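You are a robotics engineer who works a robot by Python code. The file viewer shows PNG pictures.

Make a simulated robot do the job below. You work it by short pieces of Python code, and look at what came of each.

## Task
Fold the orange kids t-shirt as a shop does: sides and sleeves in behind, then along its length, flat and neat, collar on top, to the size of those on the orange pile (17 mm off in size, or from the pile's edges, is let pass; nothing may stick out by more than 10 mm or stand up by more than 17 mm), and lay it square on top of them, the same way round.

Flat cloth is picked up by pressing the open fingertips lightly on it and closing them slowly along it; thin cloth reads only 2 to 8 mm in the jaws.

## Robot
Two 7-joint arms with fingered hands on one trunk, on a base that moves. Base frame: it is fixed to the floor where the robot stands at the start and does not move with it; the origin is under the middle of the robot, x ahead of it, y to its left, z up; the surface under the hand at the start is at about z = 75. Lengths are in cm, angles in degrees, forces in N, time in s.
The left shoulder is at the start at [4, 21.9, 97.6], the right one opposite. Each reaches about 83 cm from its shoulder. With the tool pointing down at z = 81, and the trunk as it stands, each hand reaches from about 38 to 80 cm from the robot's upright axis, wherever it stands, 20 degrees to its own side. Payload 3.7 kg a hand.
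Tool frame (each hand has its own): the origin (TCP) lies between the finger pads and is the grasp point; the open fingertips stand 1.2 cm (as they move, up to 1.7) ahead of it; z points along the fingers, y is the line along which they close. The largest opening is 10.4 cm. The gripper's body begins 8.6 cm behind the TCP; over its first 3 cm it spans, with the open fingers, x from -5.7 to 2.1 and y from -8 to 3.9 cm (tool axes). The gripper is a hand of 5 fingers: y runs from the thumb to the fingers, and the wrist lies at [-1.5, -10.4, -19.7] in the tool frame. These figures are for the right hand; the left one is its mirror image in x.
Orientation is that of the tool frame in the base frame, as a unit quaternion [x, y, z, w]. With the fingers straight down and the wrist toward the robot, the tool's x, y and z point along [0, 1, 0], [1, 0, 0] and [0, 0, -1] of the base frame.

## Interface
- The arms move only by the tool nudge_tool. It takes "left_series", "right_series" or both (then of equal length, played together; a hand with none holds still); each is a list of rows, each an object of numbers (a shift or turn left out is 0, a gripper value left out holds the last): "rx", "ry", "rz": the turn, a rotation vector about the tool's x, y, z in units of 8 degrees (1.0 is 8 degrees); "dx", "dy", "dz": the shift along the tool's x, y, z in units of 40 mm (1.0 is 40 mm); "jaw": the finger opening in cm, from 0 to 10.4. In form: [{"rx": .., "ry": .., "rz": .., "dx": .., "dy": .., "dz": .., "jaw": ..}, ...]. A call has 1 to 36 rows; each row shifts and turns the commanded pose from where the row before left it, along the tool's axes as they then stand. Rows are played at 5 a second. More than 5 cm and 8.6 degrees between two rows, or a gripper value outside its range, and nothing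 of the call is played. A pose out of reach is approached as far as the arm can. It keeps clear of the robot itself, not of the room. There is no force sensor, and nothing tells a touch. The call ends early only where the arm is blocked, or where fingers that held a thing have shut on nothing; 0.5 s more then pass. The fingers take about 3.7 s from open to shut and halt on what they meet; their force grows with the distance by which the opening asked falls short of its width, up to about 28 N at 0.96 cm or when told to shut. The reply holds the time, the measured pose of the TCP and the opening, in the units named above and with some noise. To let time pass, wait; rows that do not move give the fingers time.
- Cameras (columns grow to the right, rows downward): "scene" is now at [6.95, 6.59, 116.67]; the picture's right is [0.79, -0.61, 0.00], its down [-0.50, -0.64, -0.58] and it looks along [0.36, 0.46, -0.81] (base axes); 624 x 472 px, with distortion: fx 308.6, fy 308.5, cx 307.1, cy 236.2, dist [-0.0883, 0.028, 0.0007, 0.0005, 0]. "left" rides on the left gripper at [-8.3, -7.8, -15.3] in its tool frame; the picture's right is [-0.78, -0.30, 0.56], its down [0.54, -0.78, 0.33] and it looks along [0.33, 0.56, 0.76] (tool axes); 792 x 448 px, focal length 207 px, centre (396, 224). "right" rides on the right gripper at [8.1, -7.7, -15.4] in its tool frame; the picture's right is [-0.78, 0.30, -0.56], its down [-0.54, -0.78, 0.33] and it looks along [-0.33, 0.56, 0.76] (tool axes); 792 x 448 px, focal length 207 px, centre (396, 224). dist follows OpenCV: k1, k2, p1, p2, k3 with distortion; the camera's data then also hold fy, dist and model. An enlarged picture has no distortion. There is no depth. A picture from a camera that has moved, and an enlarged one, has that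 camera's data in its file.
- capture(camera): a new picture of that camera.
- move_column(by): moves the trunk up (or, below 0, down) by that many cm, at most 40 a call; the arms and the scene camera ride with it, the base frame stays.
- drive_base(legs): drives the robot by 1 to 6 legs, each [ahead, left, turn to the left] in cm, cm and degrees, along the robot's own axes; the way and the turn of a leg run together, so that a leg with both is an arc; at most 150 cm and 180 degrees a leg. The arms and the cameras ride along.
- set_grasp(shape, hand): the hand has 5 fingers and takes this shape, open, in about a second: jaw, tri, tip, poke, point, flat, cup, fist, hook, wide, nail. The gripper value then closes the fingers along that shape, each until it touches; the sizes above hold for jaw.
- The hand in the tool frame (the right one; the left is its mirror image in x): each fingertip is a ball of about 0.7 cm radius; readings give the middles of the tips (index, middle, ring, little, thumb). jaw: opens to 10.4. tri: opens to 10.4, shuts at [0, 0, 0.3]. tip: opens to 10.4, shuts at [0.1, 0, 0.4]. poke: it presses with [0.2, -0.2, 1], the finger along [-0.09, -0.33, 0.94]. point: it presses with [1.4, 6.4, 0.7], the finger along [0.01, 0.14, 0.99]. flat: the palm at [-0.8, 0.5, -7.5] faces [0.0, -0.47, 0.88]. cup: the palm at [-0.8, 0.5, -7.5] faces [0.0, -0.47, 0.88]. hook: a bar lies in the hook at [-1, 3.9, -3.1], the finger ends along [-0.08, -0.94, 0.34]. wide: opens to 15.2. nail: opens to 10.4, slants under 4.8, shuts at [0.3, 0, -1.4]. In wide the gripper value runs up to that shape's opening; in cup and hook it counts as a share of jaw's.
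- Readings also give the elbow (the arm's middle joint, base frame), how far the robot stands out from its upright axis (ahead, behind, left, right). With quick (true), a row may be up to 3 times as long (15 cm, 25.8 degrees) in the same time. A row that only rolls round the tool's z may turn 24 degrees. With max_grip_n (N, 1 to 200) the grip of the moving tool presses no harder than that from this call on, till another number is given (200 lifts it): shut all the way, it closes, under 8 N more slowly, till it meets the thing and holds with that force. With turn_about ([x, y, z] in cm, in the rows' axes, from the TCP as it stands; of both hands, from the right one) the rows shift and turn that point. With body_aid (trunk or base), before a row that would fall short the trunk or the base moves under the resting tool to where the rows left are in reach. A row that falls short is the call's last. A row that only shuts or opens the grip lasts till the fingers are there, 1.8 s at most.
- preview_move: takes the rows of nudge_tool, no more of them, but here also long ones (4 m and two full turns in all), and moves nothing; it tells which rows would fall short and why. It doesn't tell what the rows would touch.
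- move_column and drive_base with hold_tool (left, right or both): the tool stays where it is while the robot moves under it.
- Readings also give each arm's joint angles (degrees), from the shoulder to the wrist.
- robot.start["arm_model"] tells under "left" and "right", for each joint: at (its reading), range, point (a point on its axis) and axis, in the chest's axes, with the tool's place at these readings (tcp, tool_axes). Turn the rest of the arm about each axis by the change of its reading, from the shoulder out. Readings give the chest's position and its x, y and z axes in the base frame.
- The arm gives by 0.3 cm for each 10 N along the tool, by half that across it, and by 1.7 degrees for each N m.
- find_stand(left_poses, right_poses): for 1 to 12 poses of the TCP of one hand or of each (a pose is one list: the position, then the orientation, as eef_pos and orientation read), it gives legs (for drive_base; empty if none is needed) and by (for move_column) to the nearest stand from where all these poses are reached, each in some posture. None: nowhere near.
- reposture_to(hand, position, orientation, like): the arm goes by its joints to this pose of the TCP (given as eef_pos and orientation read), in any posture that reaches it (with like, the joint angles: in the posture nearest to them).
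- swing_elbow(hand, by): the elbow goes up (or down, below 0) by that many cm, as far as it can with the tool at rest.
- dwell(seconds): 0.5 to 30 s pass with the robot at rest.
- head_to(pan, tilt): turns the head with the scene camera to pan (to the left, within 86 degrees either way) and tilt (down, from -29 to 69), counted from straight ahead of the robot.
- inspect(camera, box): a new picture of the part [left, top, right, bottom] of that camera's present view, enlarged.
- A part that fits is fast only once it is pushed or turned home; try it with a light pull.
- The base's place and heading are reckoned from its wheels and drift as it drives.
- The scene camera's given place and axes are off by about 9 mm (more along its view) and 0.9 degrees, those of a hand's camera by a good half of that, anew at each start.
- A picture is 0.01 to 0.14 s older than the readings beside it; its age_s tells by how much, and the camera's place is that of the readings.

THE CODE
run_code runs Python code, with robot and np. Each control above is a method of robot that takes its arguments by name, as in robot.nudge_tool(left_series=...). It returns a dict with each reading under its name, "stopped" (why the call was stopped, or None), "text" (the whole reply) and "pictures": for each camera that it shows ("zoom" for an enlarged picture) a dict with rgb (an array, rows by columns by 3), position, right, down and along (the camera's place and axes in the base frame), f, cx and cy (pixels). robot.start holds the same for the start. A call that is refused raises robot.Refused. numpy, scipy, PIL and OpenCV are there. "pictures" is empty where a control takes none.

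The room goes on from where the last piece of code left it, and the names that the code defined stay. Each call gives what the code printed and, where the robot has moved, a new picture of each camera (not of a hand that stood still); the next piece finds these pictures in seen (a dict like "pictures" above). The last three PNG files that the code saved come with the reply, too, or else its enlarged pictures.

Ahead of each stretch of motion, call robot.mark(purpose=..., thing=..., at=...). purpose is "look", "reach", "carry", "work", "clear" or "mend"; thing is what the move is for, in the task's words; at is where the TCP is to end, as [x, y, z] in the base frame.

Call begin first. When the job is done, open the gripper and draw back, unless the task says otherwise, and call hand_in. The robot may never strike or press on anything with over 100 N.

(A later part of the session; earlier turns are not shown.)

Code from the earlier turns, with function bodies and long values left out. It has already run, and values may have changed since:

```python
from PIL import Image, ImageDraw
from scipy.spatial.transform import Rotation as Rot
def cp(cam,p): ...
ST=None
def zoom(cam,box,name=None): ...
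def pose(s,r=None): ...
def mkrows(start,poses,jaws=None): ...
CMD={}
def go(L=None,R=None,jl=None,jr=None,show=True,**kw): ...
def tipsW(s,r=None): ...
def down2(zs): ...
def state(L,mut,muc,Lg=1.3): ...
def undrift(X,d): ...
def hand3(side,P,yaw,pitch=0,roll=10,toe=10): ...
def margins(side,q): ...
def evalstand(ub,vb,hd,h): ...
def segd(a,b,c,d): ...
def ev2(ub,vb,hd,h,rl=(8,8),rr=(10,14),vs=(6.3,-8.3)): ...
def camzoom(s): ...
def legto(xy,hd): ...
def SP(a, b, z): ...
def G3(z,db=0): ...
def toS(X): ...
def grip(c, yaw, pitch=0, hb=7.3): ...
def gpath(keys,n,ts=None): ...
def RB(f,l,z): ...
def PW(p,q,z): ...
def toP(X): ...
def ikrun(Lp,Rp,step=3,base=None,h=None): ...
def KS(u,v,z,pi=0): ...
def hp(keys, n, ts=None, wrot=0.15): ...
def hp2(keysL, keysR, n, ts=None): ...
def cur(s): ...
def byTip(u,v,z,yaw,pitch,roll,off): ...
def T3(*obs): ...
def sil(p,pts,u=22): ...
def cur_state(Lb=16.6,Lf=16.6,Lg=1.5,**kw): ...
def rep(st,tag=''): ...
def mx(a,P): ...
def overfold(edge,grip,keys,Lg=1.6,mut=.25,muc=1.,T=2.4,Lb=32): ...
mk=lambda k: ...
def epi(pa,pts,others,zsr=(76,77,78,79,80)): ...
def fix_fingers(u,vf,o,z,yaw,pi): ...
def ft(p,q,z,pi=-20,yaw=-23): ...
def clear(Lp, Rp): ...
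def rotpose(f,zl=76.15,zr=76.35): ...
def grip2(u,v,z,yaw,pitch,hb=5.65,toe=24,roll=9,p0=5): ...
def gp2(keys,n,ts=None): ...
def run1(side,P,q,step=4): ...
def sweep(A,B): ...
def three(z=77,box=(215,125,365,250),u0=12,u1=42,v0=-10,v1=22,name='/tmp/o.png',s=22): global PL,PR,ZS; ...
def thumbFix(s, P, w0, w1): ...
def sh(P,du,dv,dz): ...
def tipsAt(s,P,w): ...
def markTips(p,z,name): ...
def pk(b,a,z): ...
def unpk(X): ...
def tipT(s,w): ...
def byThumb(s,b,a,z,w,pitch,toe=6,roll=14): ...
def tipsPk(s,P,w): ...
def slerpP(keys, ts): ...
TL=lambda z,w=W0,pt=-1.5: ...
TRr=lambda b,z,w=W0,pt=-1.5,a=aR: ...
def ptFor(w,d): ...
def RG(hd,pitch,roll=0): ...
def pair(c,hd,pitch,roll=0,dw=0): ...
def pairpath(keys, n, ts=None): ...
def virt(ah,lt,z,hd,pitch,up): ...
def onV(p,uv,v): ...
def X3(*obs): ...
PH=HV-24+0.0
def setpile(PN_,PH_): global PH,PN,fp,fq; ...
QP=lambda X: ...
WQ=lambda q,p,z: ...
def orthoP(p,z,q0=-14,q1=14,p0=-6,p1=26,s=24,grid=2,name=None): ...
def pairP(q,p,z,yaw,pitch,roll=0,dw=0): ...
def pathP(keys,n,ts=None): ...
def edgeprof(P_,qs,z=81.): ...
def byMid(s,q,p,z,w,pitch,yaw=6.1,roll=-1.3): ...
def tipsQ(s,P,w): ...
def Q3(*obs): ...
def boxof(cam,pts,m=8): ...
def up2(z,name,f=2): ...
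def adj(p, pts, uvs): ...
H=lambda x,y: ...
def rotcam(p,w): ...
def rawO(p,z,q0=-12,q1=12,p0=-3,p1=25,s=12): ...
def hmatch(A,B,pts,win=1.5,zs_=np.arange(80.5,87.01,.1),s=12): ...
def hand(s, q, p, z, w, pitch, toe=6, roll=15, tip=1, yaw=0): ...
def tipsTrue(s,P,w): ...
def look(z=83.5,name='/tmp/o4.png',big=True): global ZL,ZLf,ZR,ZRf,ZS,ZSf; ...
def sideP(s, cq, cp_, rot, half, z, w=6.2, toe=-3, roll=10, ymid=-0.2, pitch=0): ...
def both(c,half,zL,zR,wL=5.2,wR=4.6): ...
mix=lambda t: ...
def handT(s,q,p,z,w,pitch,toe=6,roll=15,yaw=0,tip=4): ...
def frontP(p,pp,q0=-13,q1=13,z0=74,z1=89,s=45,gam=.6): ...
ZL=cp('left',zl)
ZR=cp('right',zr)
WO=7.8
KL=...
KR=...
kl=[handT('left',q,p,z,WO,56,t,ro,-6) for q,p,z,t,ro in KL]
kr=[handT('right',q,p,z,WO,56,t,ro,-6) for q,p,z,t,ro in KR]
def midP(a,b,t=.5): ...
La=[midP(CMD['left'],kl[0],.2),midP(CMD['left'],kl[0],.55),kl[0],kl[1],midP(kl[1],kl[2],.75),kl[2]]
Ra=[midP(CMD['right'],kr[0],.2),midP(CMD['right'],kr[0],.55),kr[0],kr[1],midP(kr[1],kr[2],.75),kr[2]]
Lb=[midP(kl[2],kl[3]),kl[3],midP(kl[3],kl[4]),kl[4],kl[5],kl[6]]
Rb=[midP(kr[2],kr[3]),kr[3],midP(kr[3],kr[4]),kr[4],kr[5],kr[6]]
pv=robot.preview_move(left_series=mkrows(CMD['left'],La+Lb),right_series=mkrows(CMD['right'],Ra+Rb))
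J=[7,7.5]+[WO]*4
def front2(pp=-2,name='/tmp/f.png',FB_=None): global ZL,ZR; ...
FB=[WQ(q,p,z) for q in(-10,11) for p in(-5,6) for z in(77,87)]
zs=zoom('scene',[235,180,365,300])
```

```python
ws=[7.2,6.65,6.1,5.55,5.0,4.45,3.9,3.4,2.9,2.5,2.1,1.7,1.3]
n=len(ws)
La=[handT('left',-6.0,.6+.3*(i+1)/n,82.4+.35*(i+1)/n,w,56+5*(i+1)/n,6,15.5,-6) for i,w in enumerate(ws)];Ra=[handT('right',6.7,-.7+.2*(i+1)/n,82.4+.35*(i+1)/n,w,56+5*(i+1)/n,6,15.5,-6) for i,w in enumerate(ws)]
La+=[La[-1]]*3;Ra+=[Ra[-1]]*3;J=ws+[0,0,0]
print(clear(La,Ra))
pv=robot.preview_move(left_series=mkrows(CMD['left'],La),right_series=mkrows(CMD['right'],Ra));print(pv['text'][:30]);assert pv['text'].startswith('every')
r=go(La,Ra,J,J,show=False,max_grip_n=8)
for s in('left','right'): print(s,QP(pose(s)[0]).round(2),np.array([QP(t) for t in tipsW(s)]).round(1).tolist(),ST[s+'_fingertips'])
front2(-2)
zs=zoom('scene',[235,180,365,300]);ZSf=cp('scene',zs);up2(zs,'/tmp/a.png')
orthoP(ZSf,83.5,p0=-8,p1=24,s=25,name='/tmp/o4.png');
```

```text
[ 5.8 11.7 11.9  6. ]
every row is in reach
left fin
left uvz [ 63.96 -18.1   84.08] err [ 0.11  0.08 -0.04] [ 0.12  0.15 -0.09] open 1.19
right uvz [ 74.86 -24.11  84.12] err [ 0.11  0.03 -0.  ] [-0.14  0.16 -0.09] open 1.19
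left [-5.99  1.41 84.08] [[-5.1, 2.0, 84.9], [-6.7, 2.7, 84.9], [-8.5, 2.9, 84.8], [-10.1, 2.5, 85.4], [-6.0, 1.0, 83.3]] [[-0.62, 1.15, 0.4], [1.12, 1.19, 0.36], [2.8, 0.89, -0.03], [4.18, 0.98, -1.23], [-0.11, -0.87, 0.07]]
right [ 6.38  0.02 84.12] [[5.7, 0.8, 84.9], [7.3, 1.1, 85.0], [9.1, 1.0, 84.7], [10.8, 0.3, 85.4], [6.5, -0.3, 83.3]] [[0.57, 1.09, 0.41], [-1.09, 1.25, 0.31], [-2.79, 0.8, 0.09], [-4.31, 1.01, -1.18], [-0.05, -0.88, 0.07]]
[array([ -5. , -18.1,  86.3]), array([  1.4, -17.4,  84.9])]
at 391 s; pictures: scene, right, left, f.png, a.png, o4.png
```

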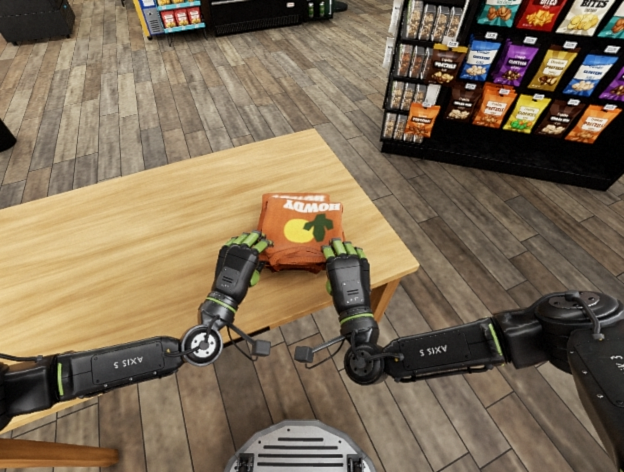

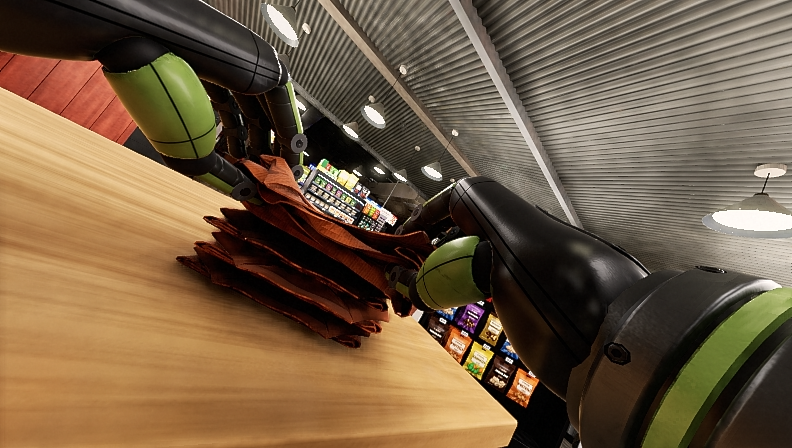

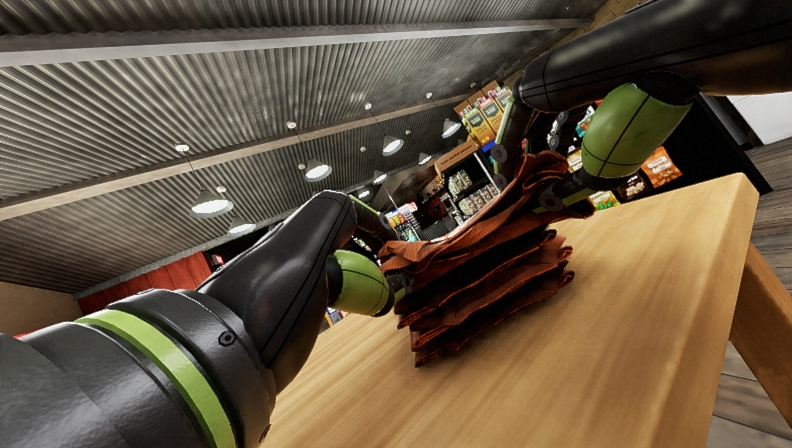

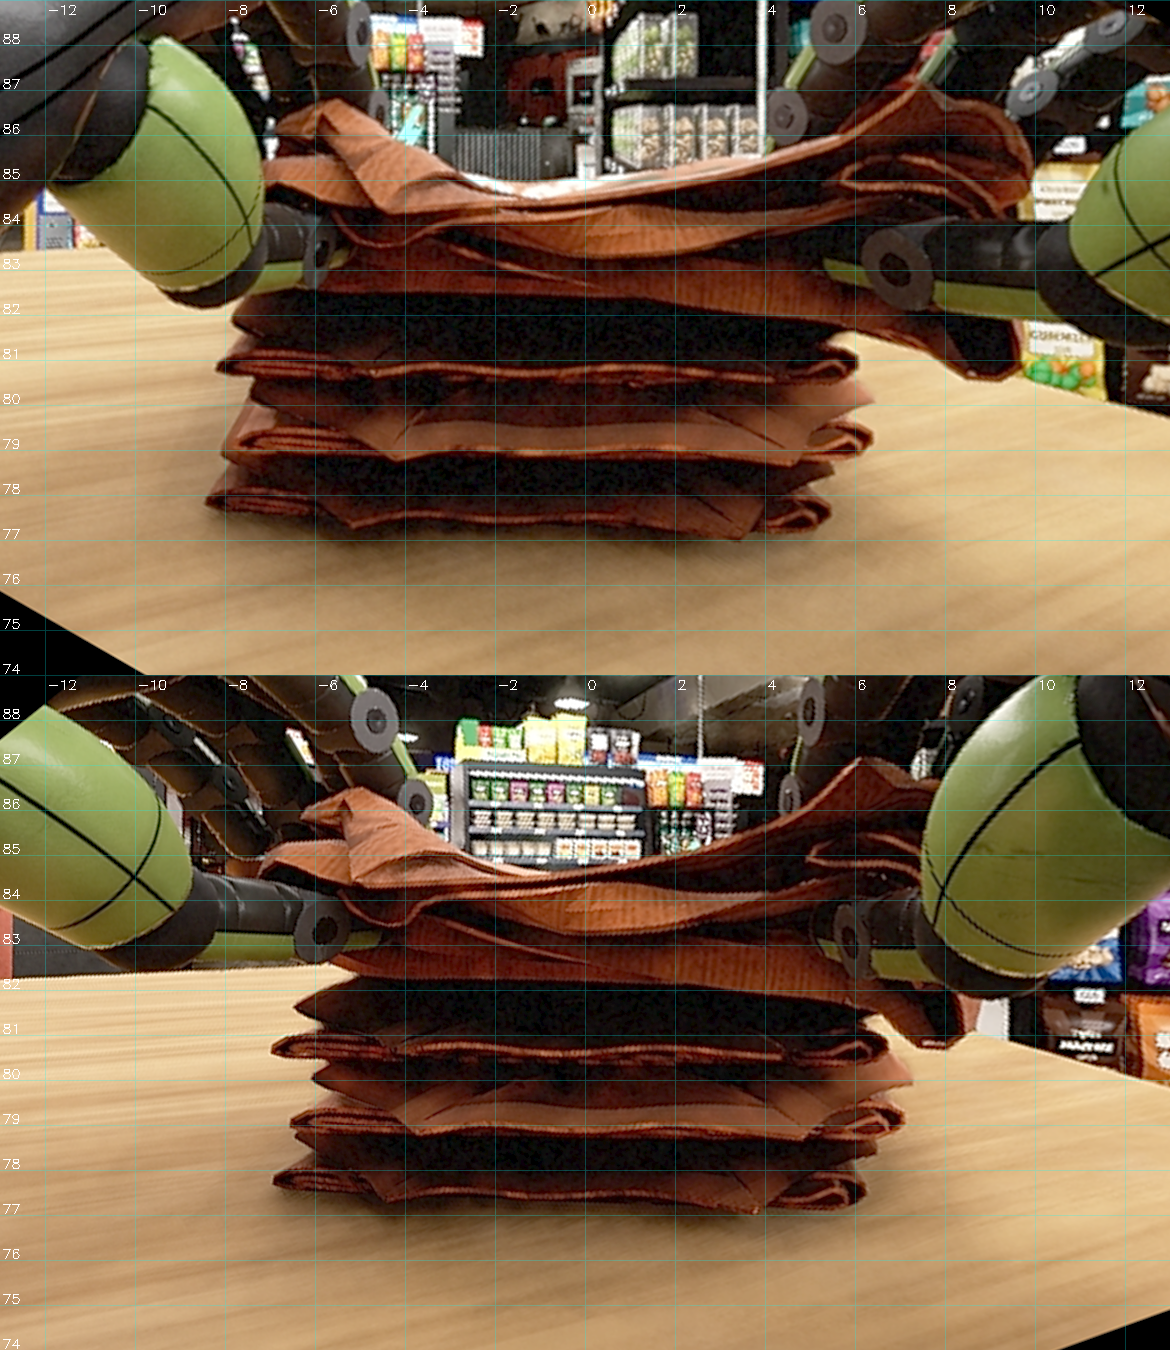

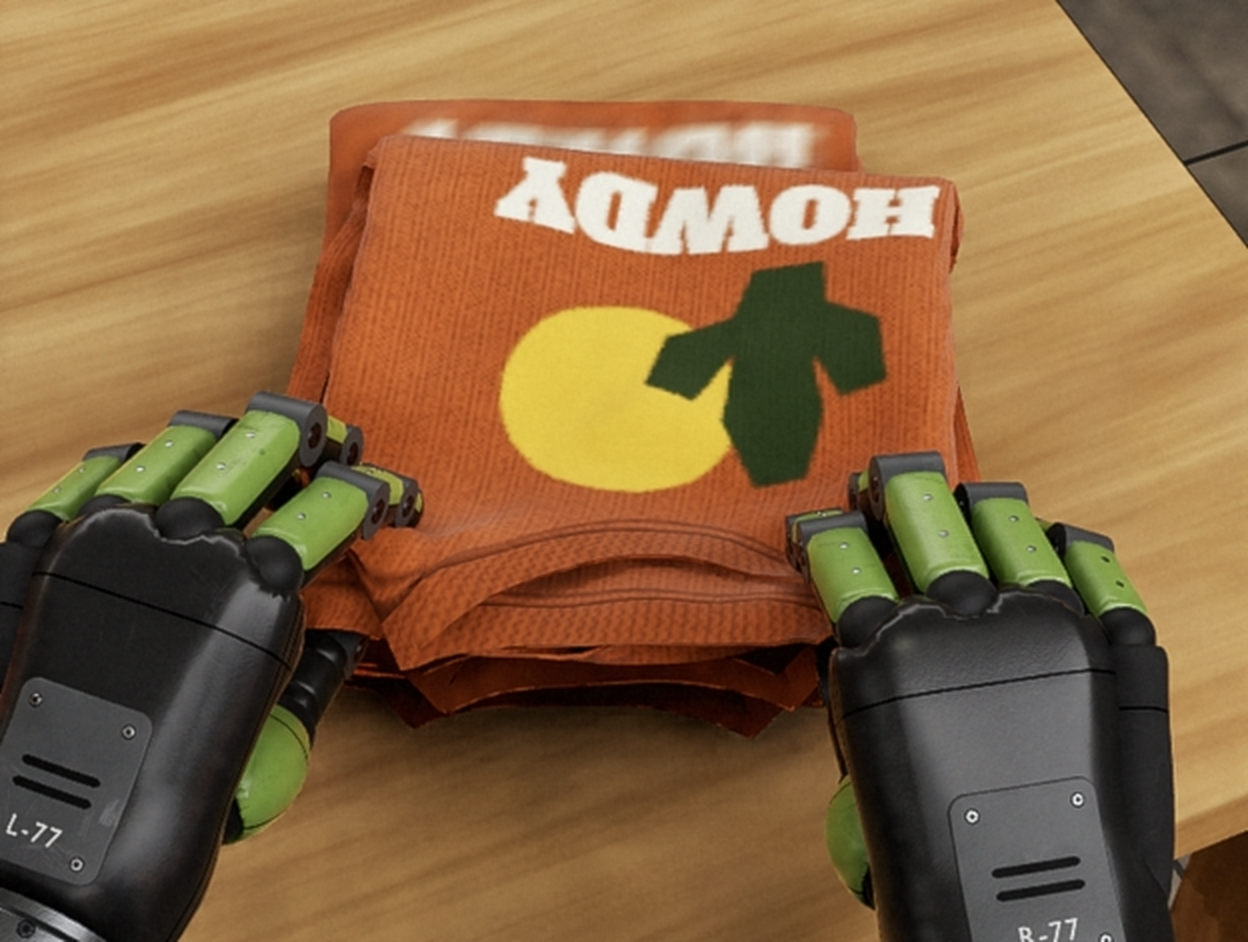

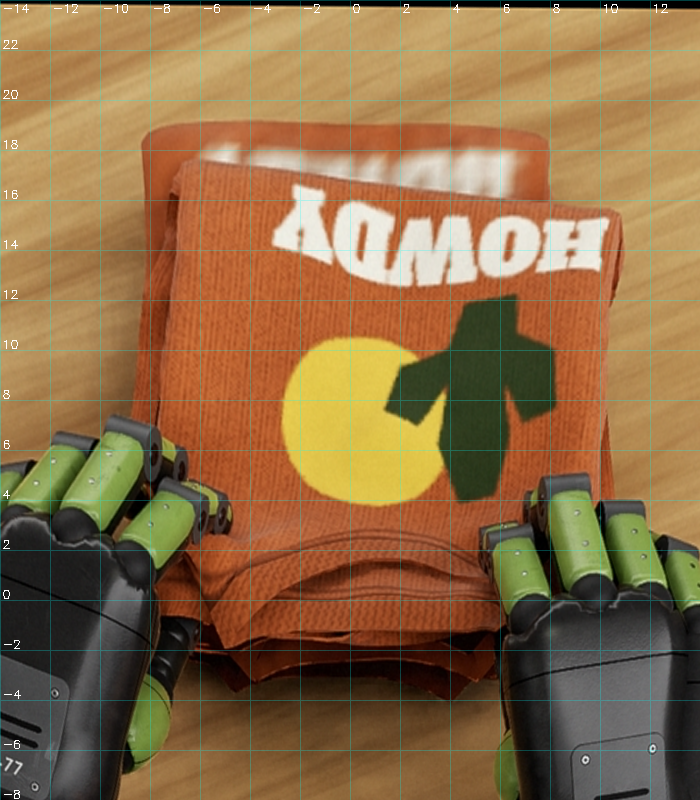

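```python
C0=(CMD['left'][0]+CMD['right'][0])/2;G0=RG(PH-6,61)
REL={s:(G0.T@(CMD[s][0]-C0),G0.T@CMD[s][1]) for s in CMD};cc=QP(C0);print(cc)
kM=[[*cc,-6,61,0],[cc[0]-.05,cc[1]+.5,cc[2]+1.2,-5,66,0],[cc[0]-.3,cc[1]+2.6,cc[2]+1.5,-2,68,0],[cc[0]-.6,cc[1]+5.0,cc[2]+1.3,.6,68,0]]
La,Ra=pathP(kM,10)
print(mx(CMD['left'],La),mx(CMD['right'],Ra));ikrun(La,Ra,5)
pv=robot.preview_move(left_series=mkrows(CMD['left'],La),right_series=mkrows(CMD['right'],Ra));print(pv['text'][:30]);assert pv['text'].startswith('every')
robot.mark(purpose='mend',thing='orange kids t-shirt (slide it square onto the pile)',at=[float(x) for x in Ra[-1][0]])
r=go(La,Ra,show=False)
FB=[WQ(q,p,z) for q in(-10,11) for p in(-2,9) for z in(77,88)]
front2(2)
zs=zoom('scene',[235,170,365,290]);ZSf=cp('scene',zs);up2(zs,'/tmp/a.png')
Image.fromarray(np.hstack([orthoP(ZSf,83.5,s=25),orthoP(ZSf,80,s=25)])).save('/tmp/o4.png')
```

```text
[ 0.27  0.62 84.12]
(np.float64(0.75), np.float64(2.0)) (np.float64(1.01), np.float64(2.0))
[ 31.  37. -80.  97. -84. -57. 126.] [  54.   31. -114.   98.  -64.  -83.  126.] 0.0 arms 12.4 cams 6.5
[ 32.  34. -79.  93. -82. -57. 125.] [  57.   29. -114.   91.  -65.  -77.  132.] 0.0 arms 12.4 cams 6.5
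every row is in reach
left fin
left uvz [ 65.07 -13.9   85.4 ] err [ 0.12  0.02 -0.03] [-0.23  0.28 -0.08] open 1.13
right uvz [ 76.57 -18.65  85.46] err [ 0.09 -0.01  0.05] [ 0.04  0.22 -0.29] open 1.19
[array([ -3.4, -13.6,  85.3]), array([  2.9, -12.1,  84.1])]
at 394 s; pictures: scene, right, left, f.png, a.png, o4.png
```

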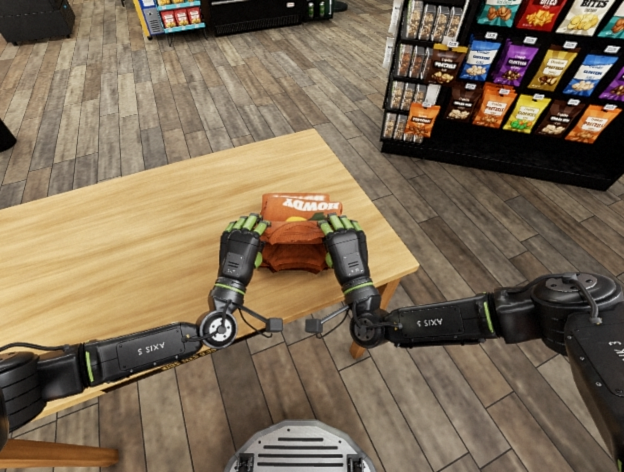

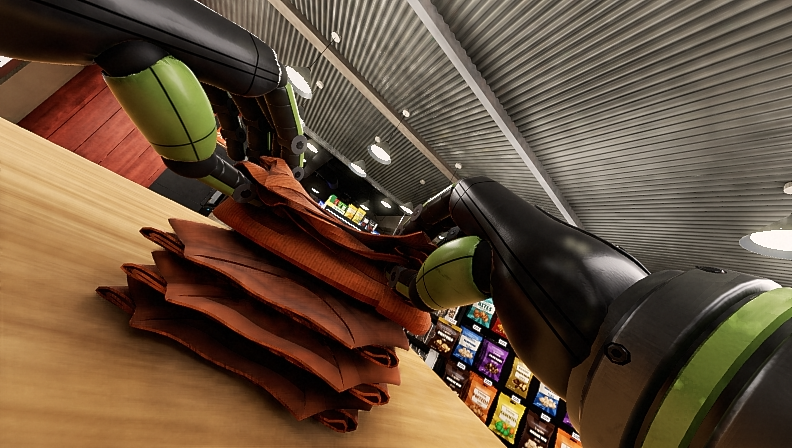

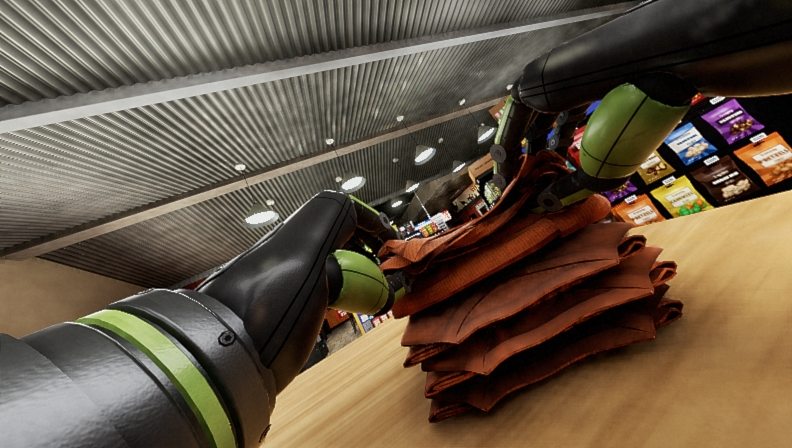

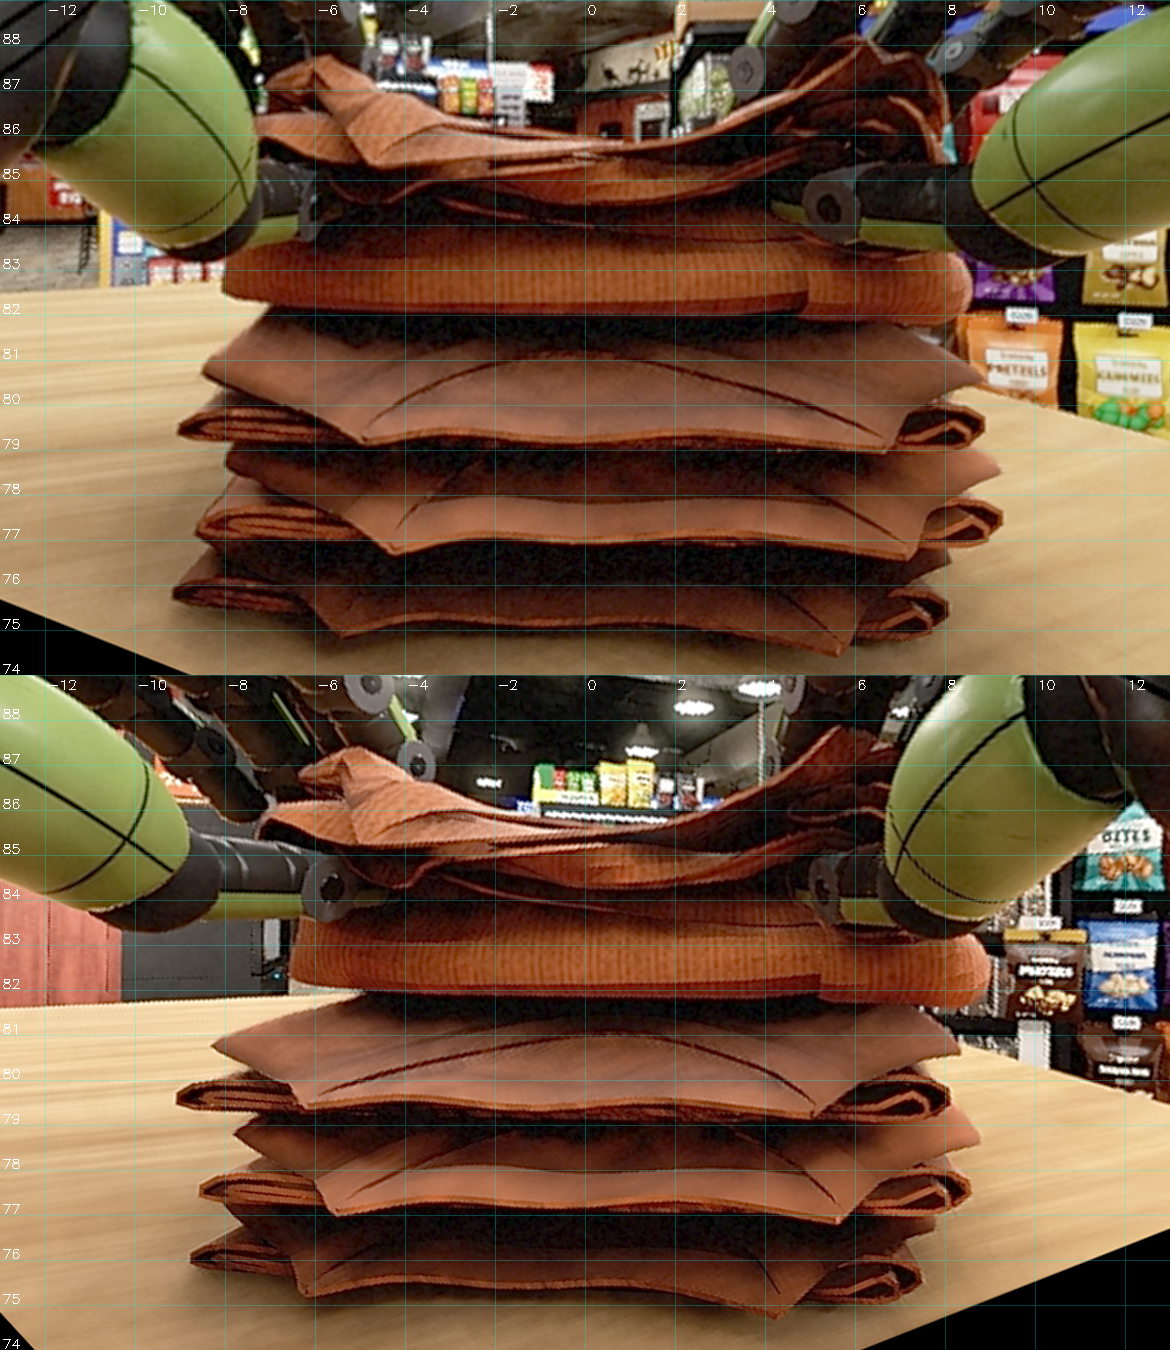

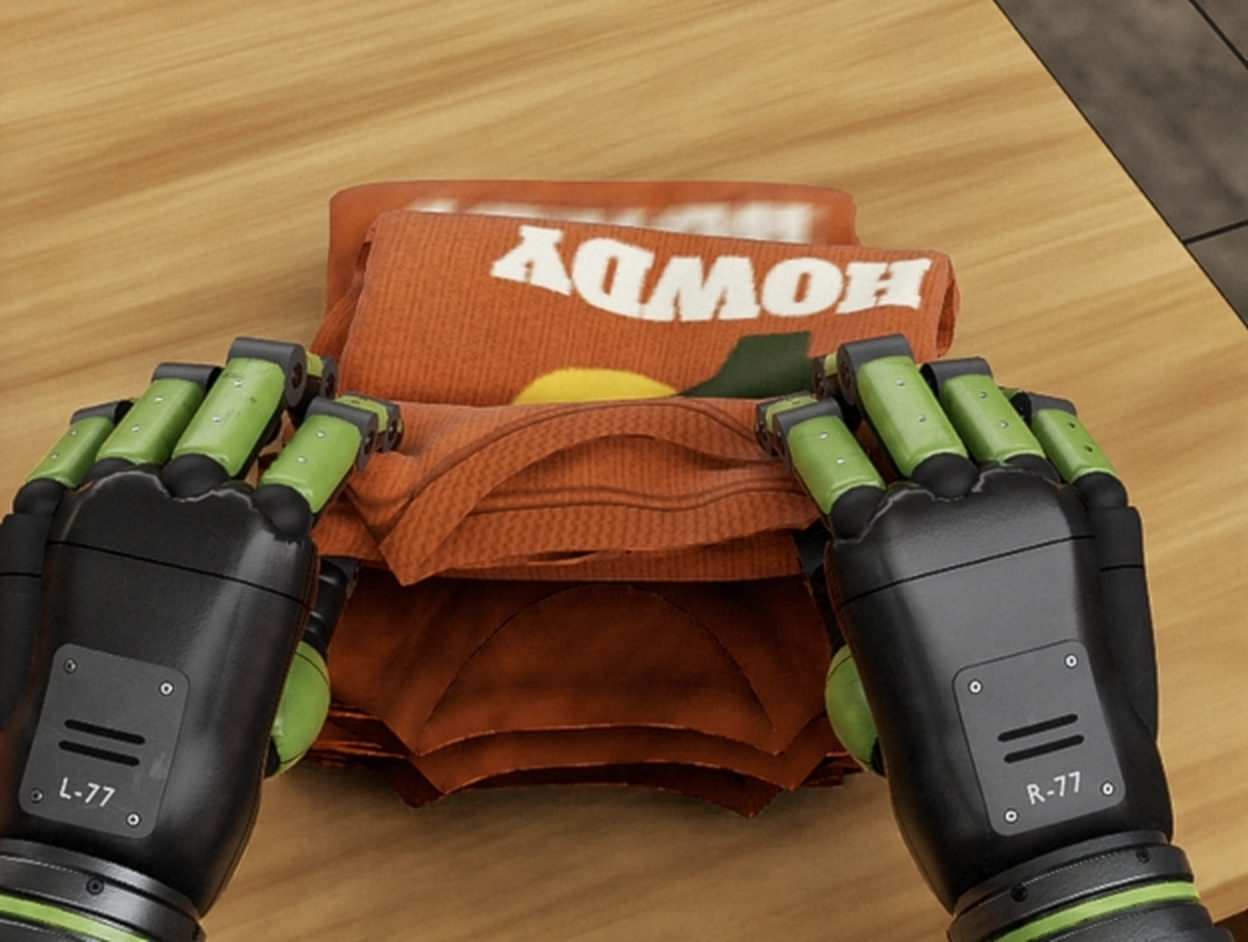

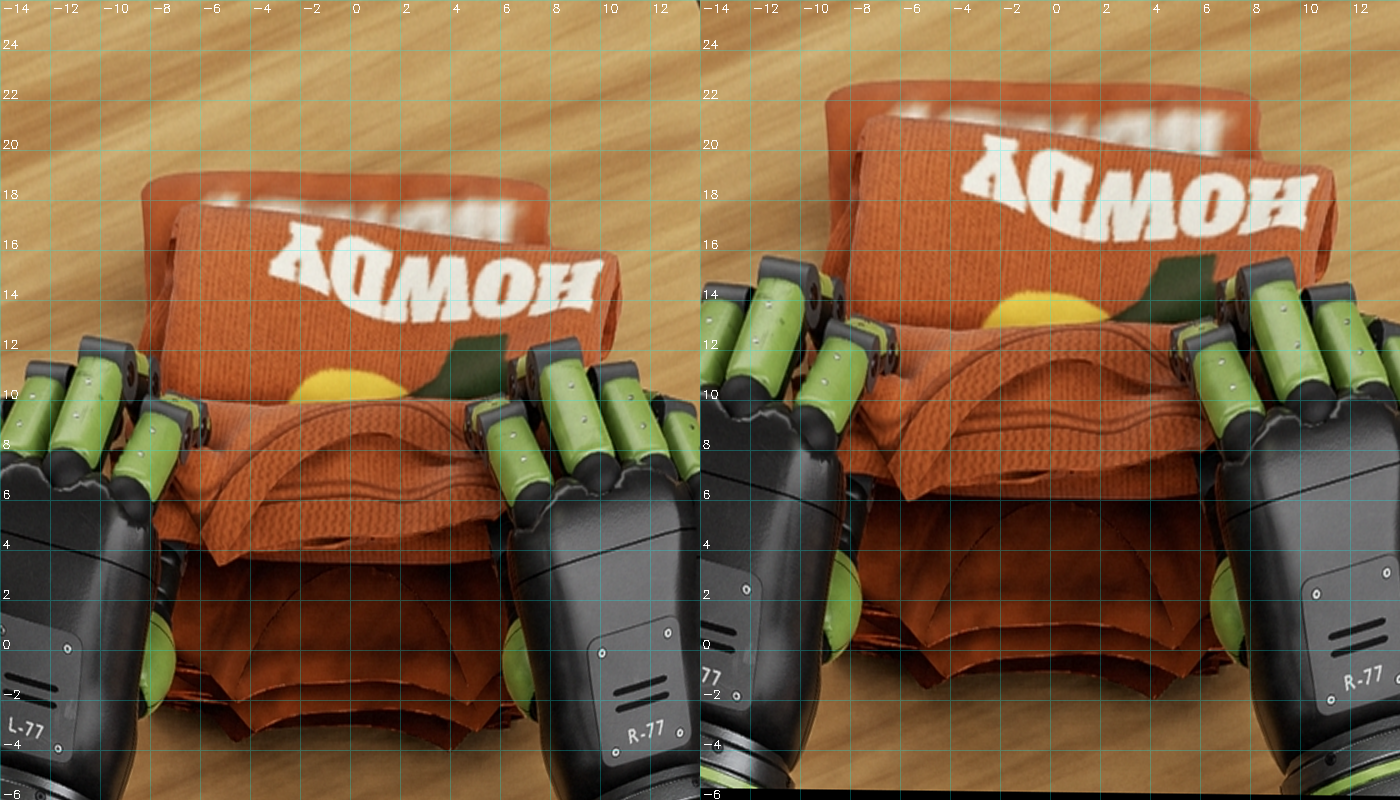

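```python
kN=[kM[-1],[0,5.4,88.5,-1.5,60,0],[.4,7.3,93,-3,48,0],[.6,11.5,97.3,-3,35,0],[.3,16.5,100.6,-1.5,25,0],[-.3,21,100.6,0,20,0]]
La,Ra=pathP(kN,18)
print(mx(CMD['left'],La),mx(CMD['right'],Ra),clear(La,Ra));ikrun(La,Ra,3)
pv=robot.preview_move(left_series=mkrows(CMD['left'],La),right_series=mkrows(CMD['right'],Ra));print(pv['text'][:30]);assert pv['text'].startswith('every')
robot.mark(purpose='mend',thing='orange kids t-shirt (lift and lay it again, square)',at=[float(x) for x in Ra[-1][0]])
r=go(La,Ra,show=False)
zs=zoom('scene',[225,85,375,280],'/tmp/zs.png');ZS=cp('scene',zs)
zl=zoom('left',[360,130,640,420],'/tmp/zl.png');zr=zoom('right',[150,120,440,420],'/tmp/zr.png');ZL=cp('left',zl);ZR=cp('right',zr)
```

```text
(np.float64(1.84), np.float64(3.99)) (np.float64(1.91), np.float64(3.99)) [ 6.5 12.2 12.5  6.7]
[ 35.  38. -78. 102. -68. -52. 116.] [  61.   33. -112.  102.  -55.  -74.  125.] 0.01 arms 12.4 cams 6.5
[ 45.  41. -77. 111. -39. -49. 100.] [  69.   37. -107.  112.  -34.  -69.  116.] 0.01 arms 12.4 cams 6.5
[ 61.  41. -79. 110.  -6. -49.  88.] [  80.   38. -104.  111.   -7.  -60.  108.] 0.01 arms 12.4 cams 6.5
[ 75.  38. -81. 100.  22. -48.  77.] [  91.   35. -103.  101.   19.  -49.   98.] 0.01 arms 12.4 cams 6.5
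[ 81.  33. -82.  87.  37. -46.  67.] [  96.   29. -105.   87.   38.  -39.   86.] 0.01 arms 12.4 cams 6.5
[ 83.  29. -83.  78.  45. -44.  61.] [  97.   24. -108.   76.   51.  -33.   76.] 0.01 arms 12.4 cams 6.5
every row is in reach
left fin
left uvz [ 71.     0.38 100.51] err [ 0.15  0.03 -0.06] [-0.37 -0.15 -0.19] open 1.11
right uvz [ 82.48  -4.49 100.58] err [ 0.09 -0.03 -0.05] [ 0.09 -0.24 -0.07] open 1.05
at 399 s; pictures: scene, right, left, zs.png, zl.png, zr.png
```

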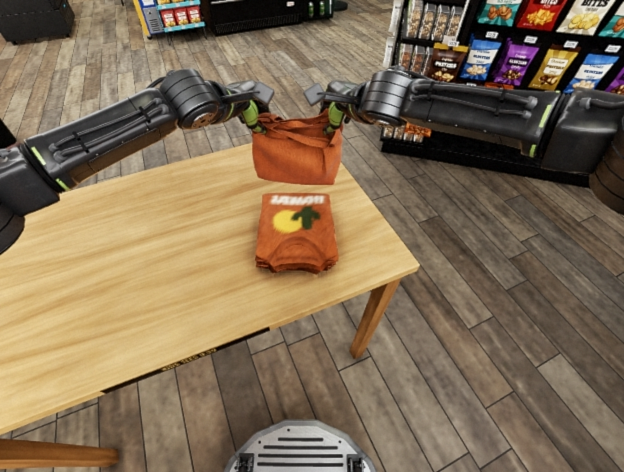

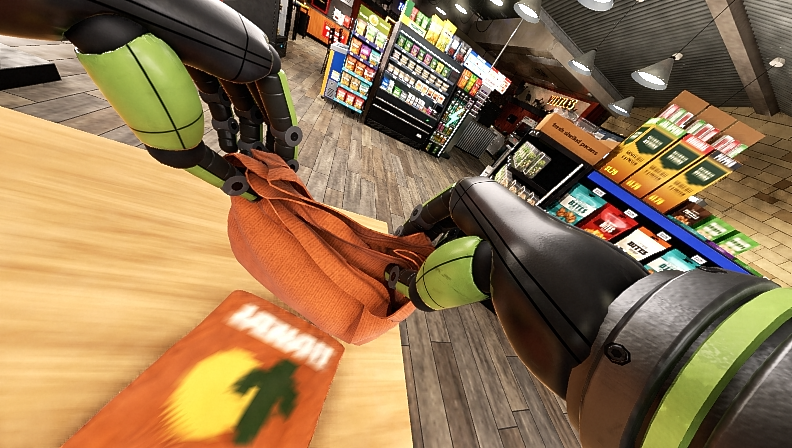

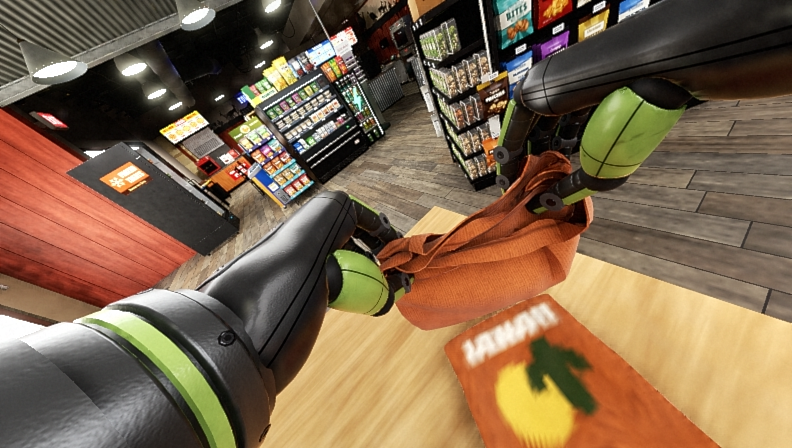

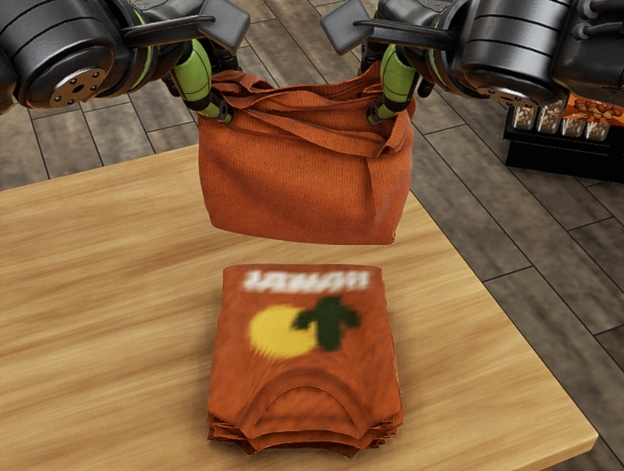

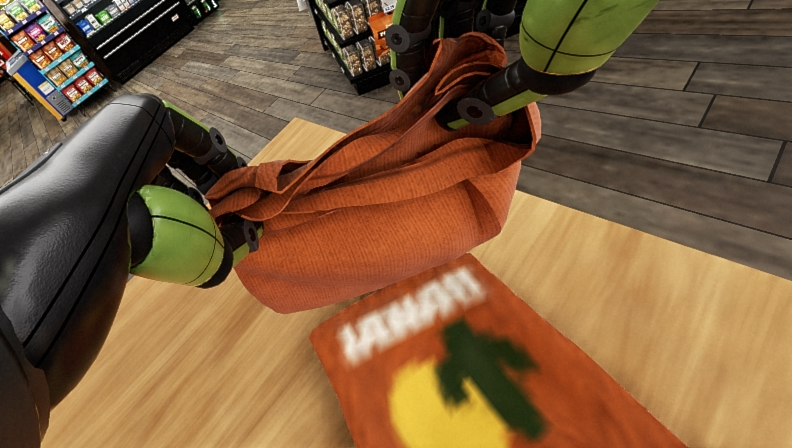

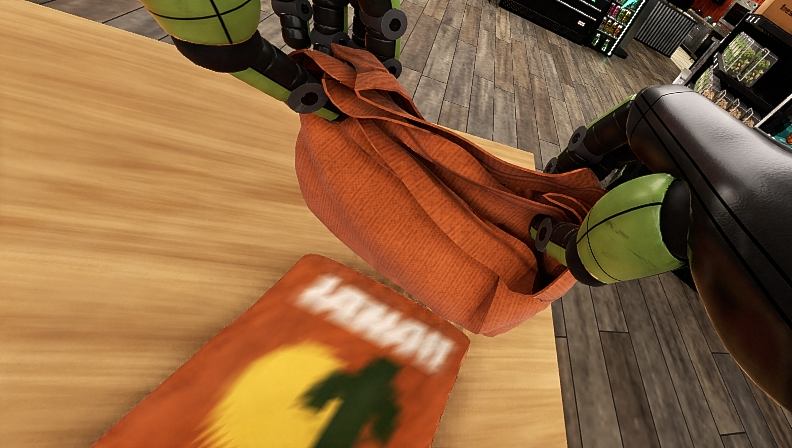

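```python
zs=zoom('scene',[240,110,355,225]);ZS2=cp('scene',zs);up2(zs,'/tmp/zs.png')
print([QP(np.array(p['position'])).round(1) for p in(ZS,ZL,ZR)])
Image.fromarray(np.hstack([orthoP(P_,81,p0=12,p1=34,s=22) for P_ in(ZS2,ZL,ZR)])).save('/tmp/o2.png')
for P_ in(ZS2,ZL,ZR): print(edgeprof(P_,(-7.6,-4,.5,4,7)))
Image.fromarray(frontP(ZS2,22,z0=80,z1=104,s=36,gam=1)).save('/tmp/f.png')
```

```text
[array([  1.4, -35.4, 136.3]), array([ -3.6,   8. , 114.7]), array([  2.8,   8.1, 112.8])]
[(-7.6, [26.12, 21.58]), (-4, [25.32, 21.78, 20.62, 17.92, 15.22]), (0.5, [29.62, 29.58, 24.52, 21.62, 20.23, 17.38, 14.98]), (4, [24.22, 21.62, 20.68, 17.98, 15.62]), (7, [24.22, 21.32, 20.27, 19.88])]
[(-7.6, [23.52, 21.78]), (-4, [22.58, 22.08, 20.58, 18.02, 15.42]), (0.5, [29.62, 29.58, 20.48, 17.62, 15.28]), (4, [20.58, 17.98, 15.62]), (7, [20.12, 19.52])]
[(-7.6, [23.68, 22.08, 19.42, 18.12]), (-4, [22.92, 22.22, 20.82, 17.82, 16.08]), (0.5, [29.62, 29.58, 22.32, 22.22, 20.32, 17.82, 16.68]), (4, [20.72, 17.88, 14.82]), (7, [22.02, 21.28])]
at 399 s; pictures: zs.png, o2.png, f.png
```

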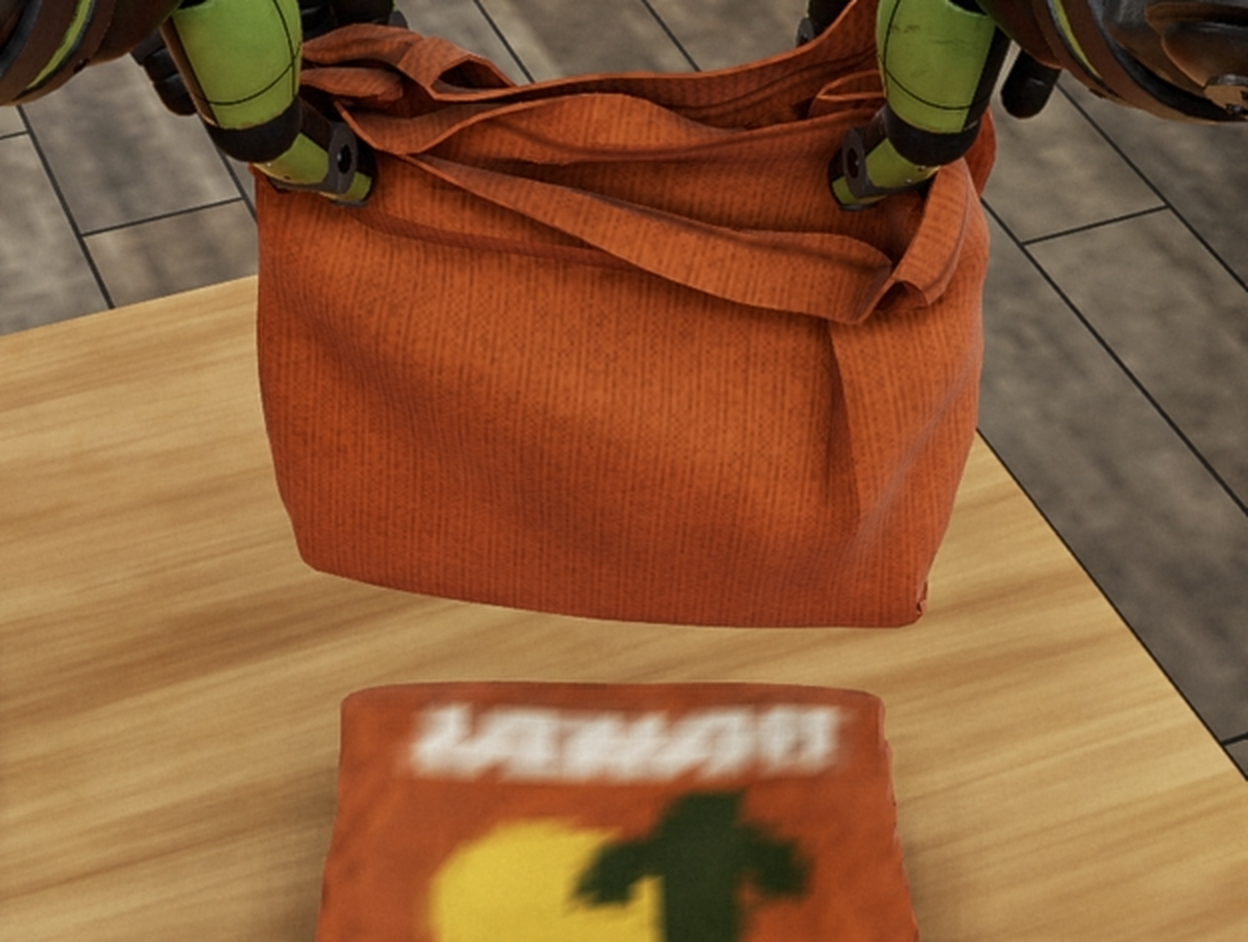

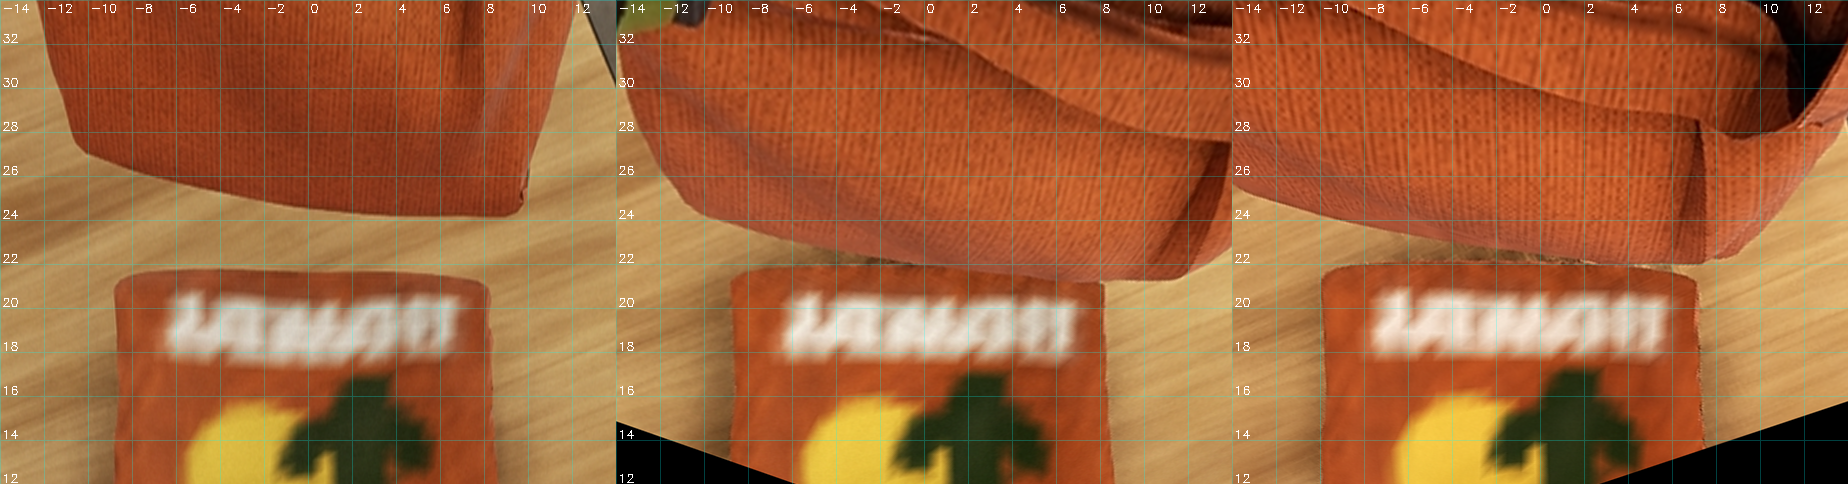

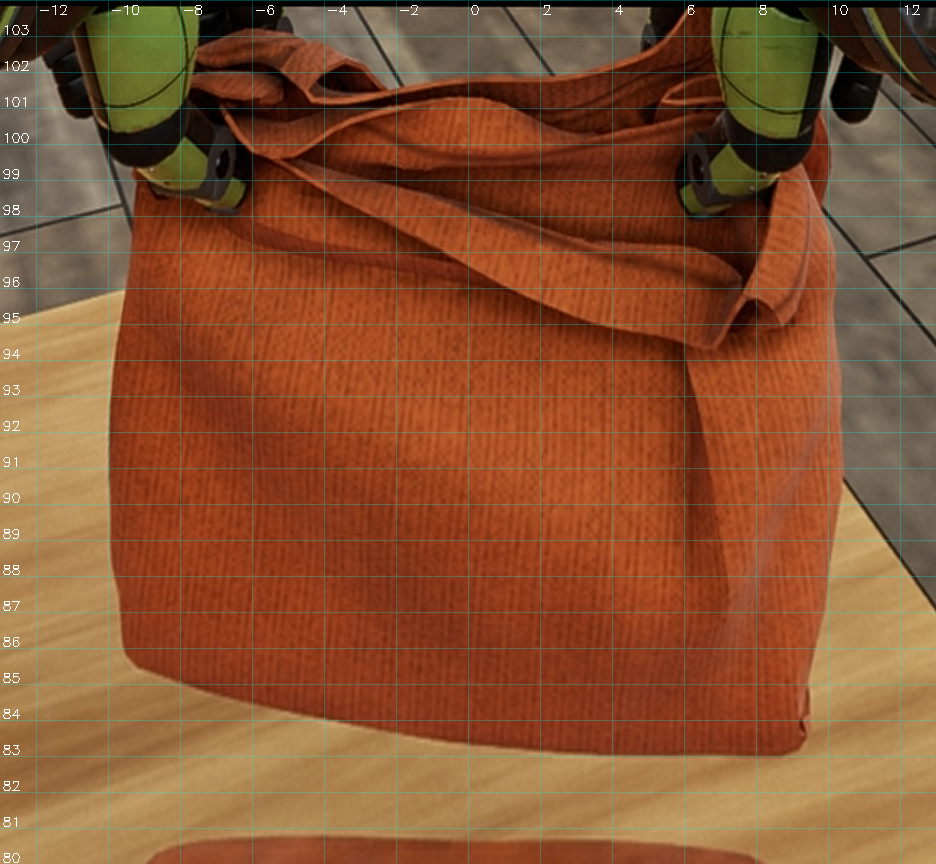

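```python
kO=[kN[-1],[-.45,20.6,98.5,3,21,0],[-.5,20.3,97.2,4,23,0],[-.5,18.6,96.6,3.5,28,0],[-.5,16.2,95.8,2.7,35,0],[-.5,12.7,93.8,1.7,44,0],[-.5,9.7,91.1,1,52,0],[-.5,7.4,88.0,.5,58,0]]
La,Ra=pathP(kO,20)
print(mx(CMD['left'],La),mx(CMD['right'],Ra))
pv=robot.preview_move(left_series=mkrows(CMD['left'],La),right_series=mkrows(CMD['right'],Ra));print(pv['text'][:30]);assert pv['text'].startswith('every')
robot.mark(purpose='carry',thing='folded orange kids t-shirt (onto the orange pile)',at=[float(x) for x in pairP(-.5,5.3,84.2,0,62)[1][0]])
r=go(La,Ra,show=False)
FB=[WQ(q,p,z) for q in(-11,11) for p in(0,12) for z in(79,91)]
front2(6)
zs=zoom('scene',[235,165,365,285]);ZSf=cp('scene',zs);up2(zs,'/tmp/a.png')
orthoP(ZSf,83.5,s=25,name='/tmp/o4.png');
```

```text
(np.float64(1.28), np.float64(3.41)) (np.float64(1.34), np.float64(3.41))
every row is in reach
left fin
left uvz [ 65.52 -12.2   87.99] err [ 0.08  0.09 -0.01] [-0.1   0.06 -0.11] open 1.11
right uvz [ 77.06 -16.91  88.02] err [0.11 0.03 0.02] [-0.03  0.09  0.21] open 1.08
[array([ -3.6, -11.6,  91.1]), array([  2.7, -10.3,  89.8])]
at 404 s; pictures: scene, right, left, f.png, a.png, o4.png
```

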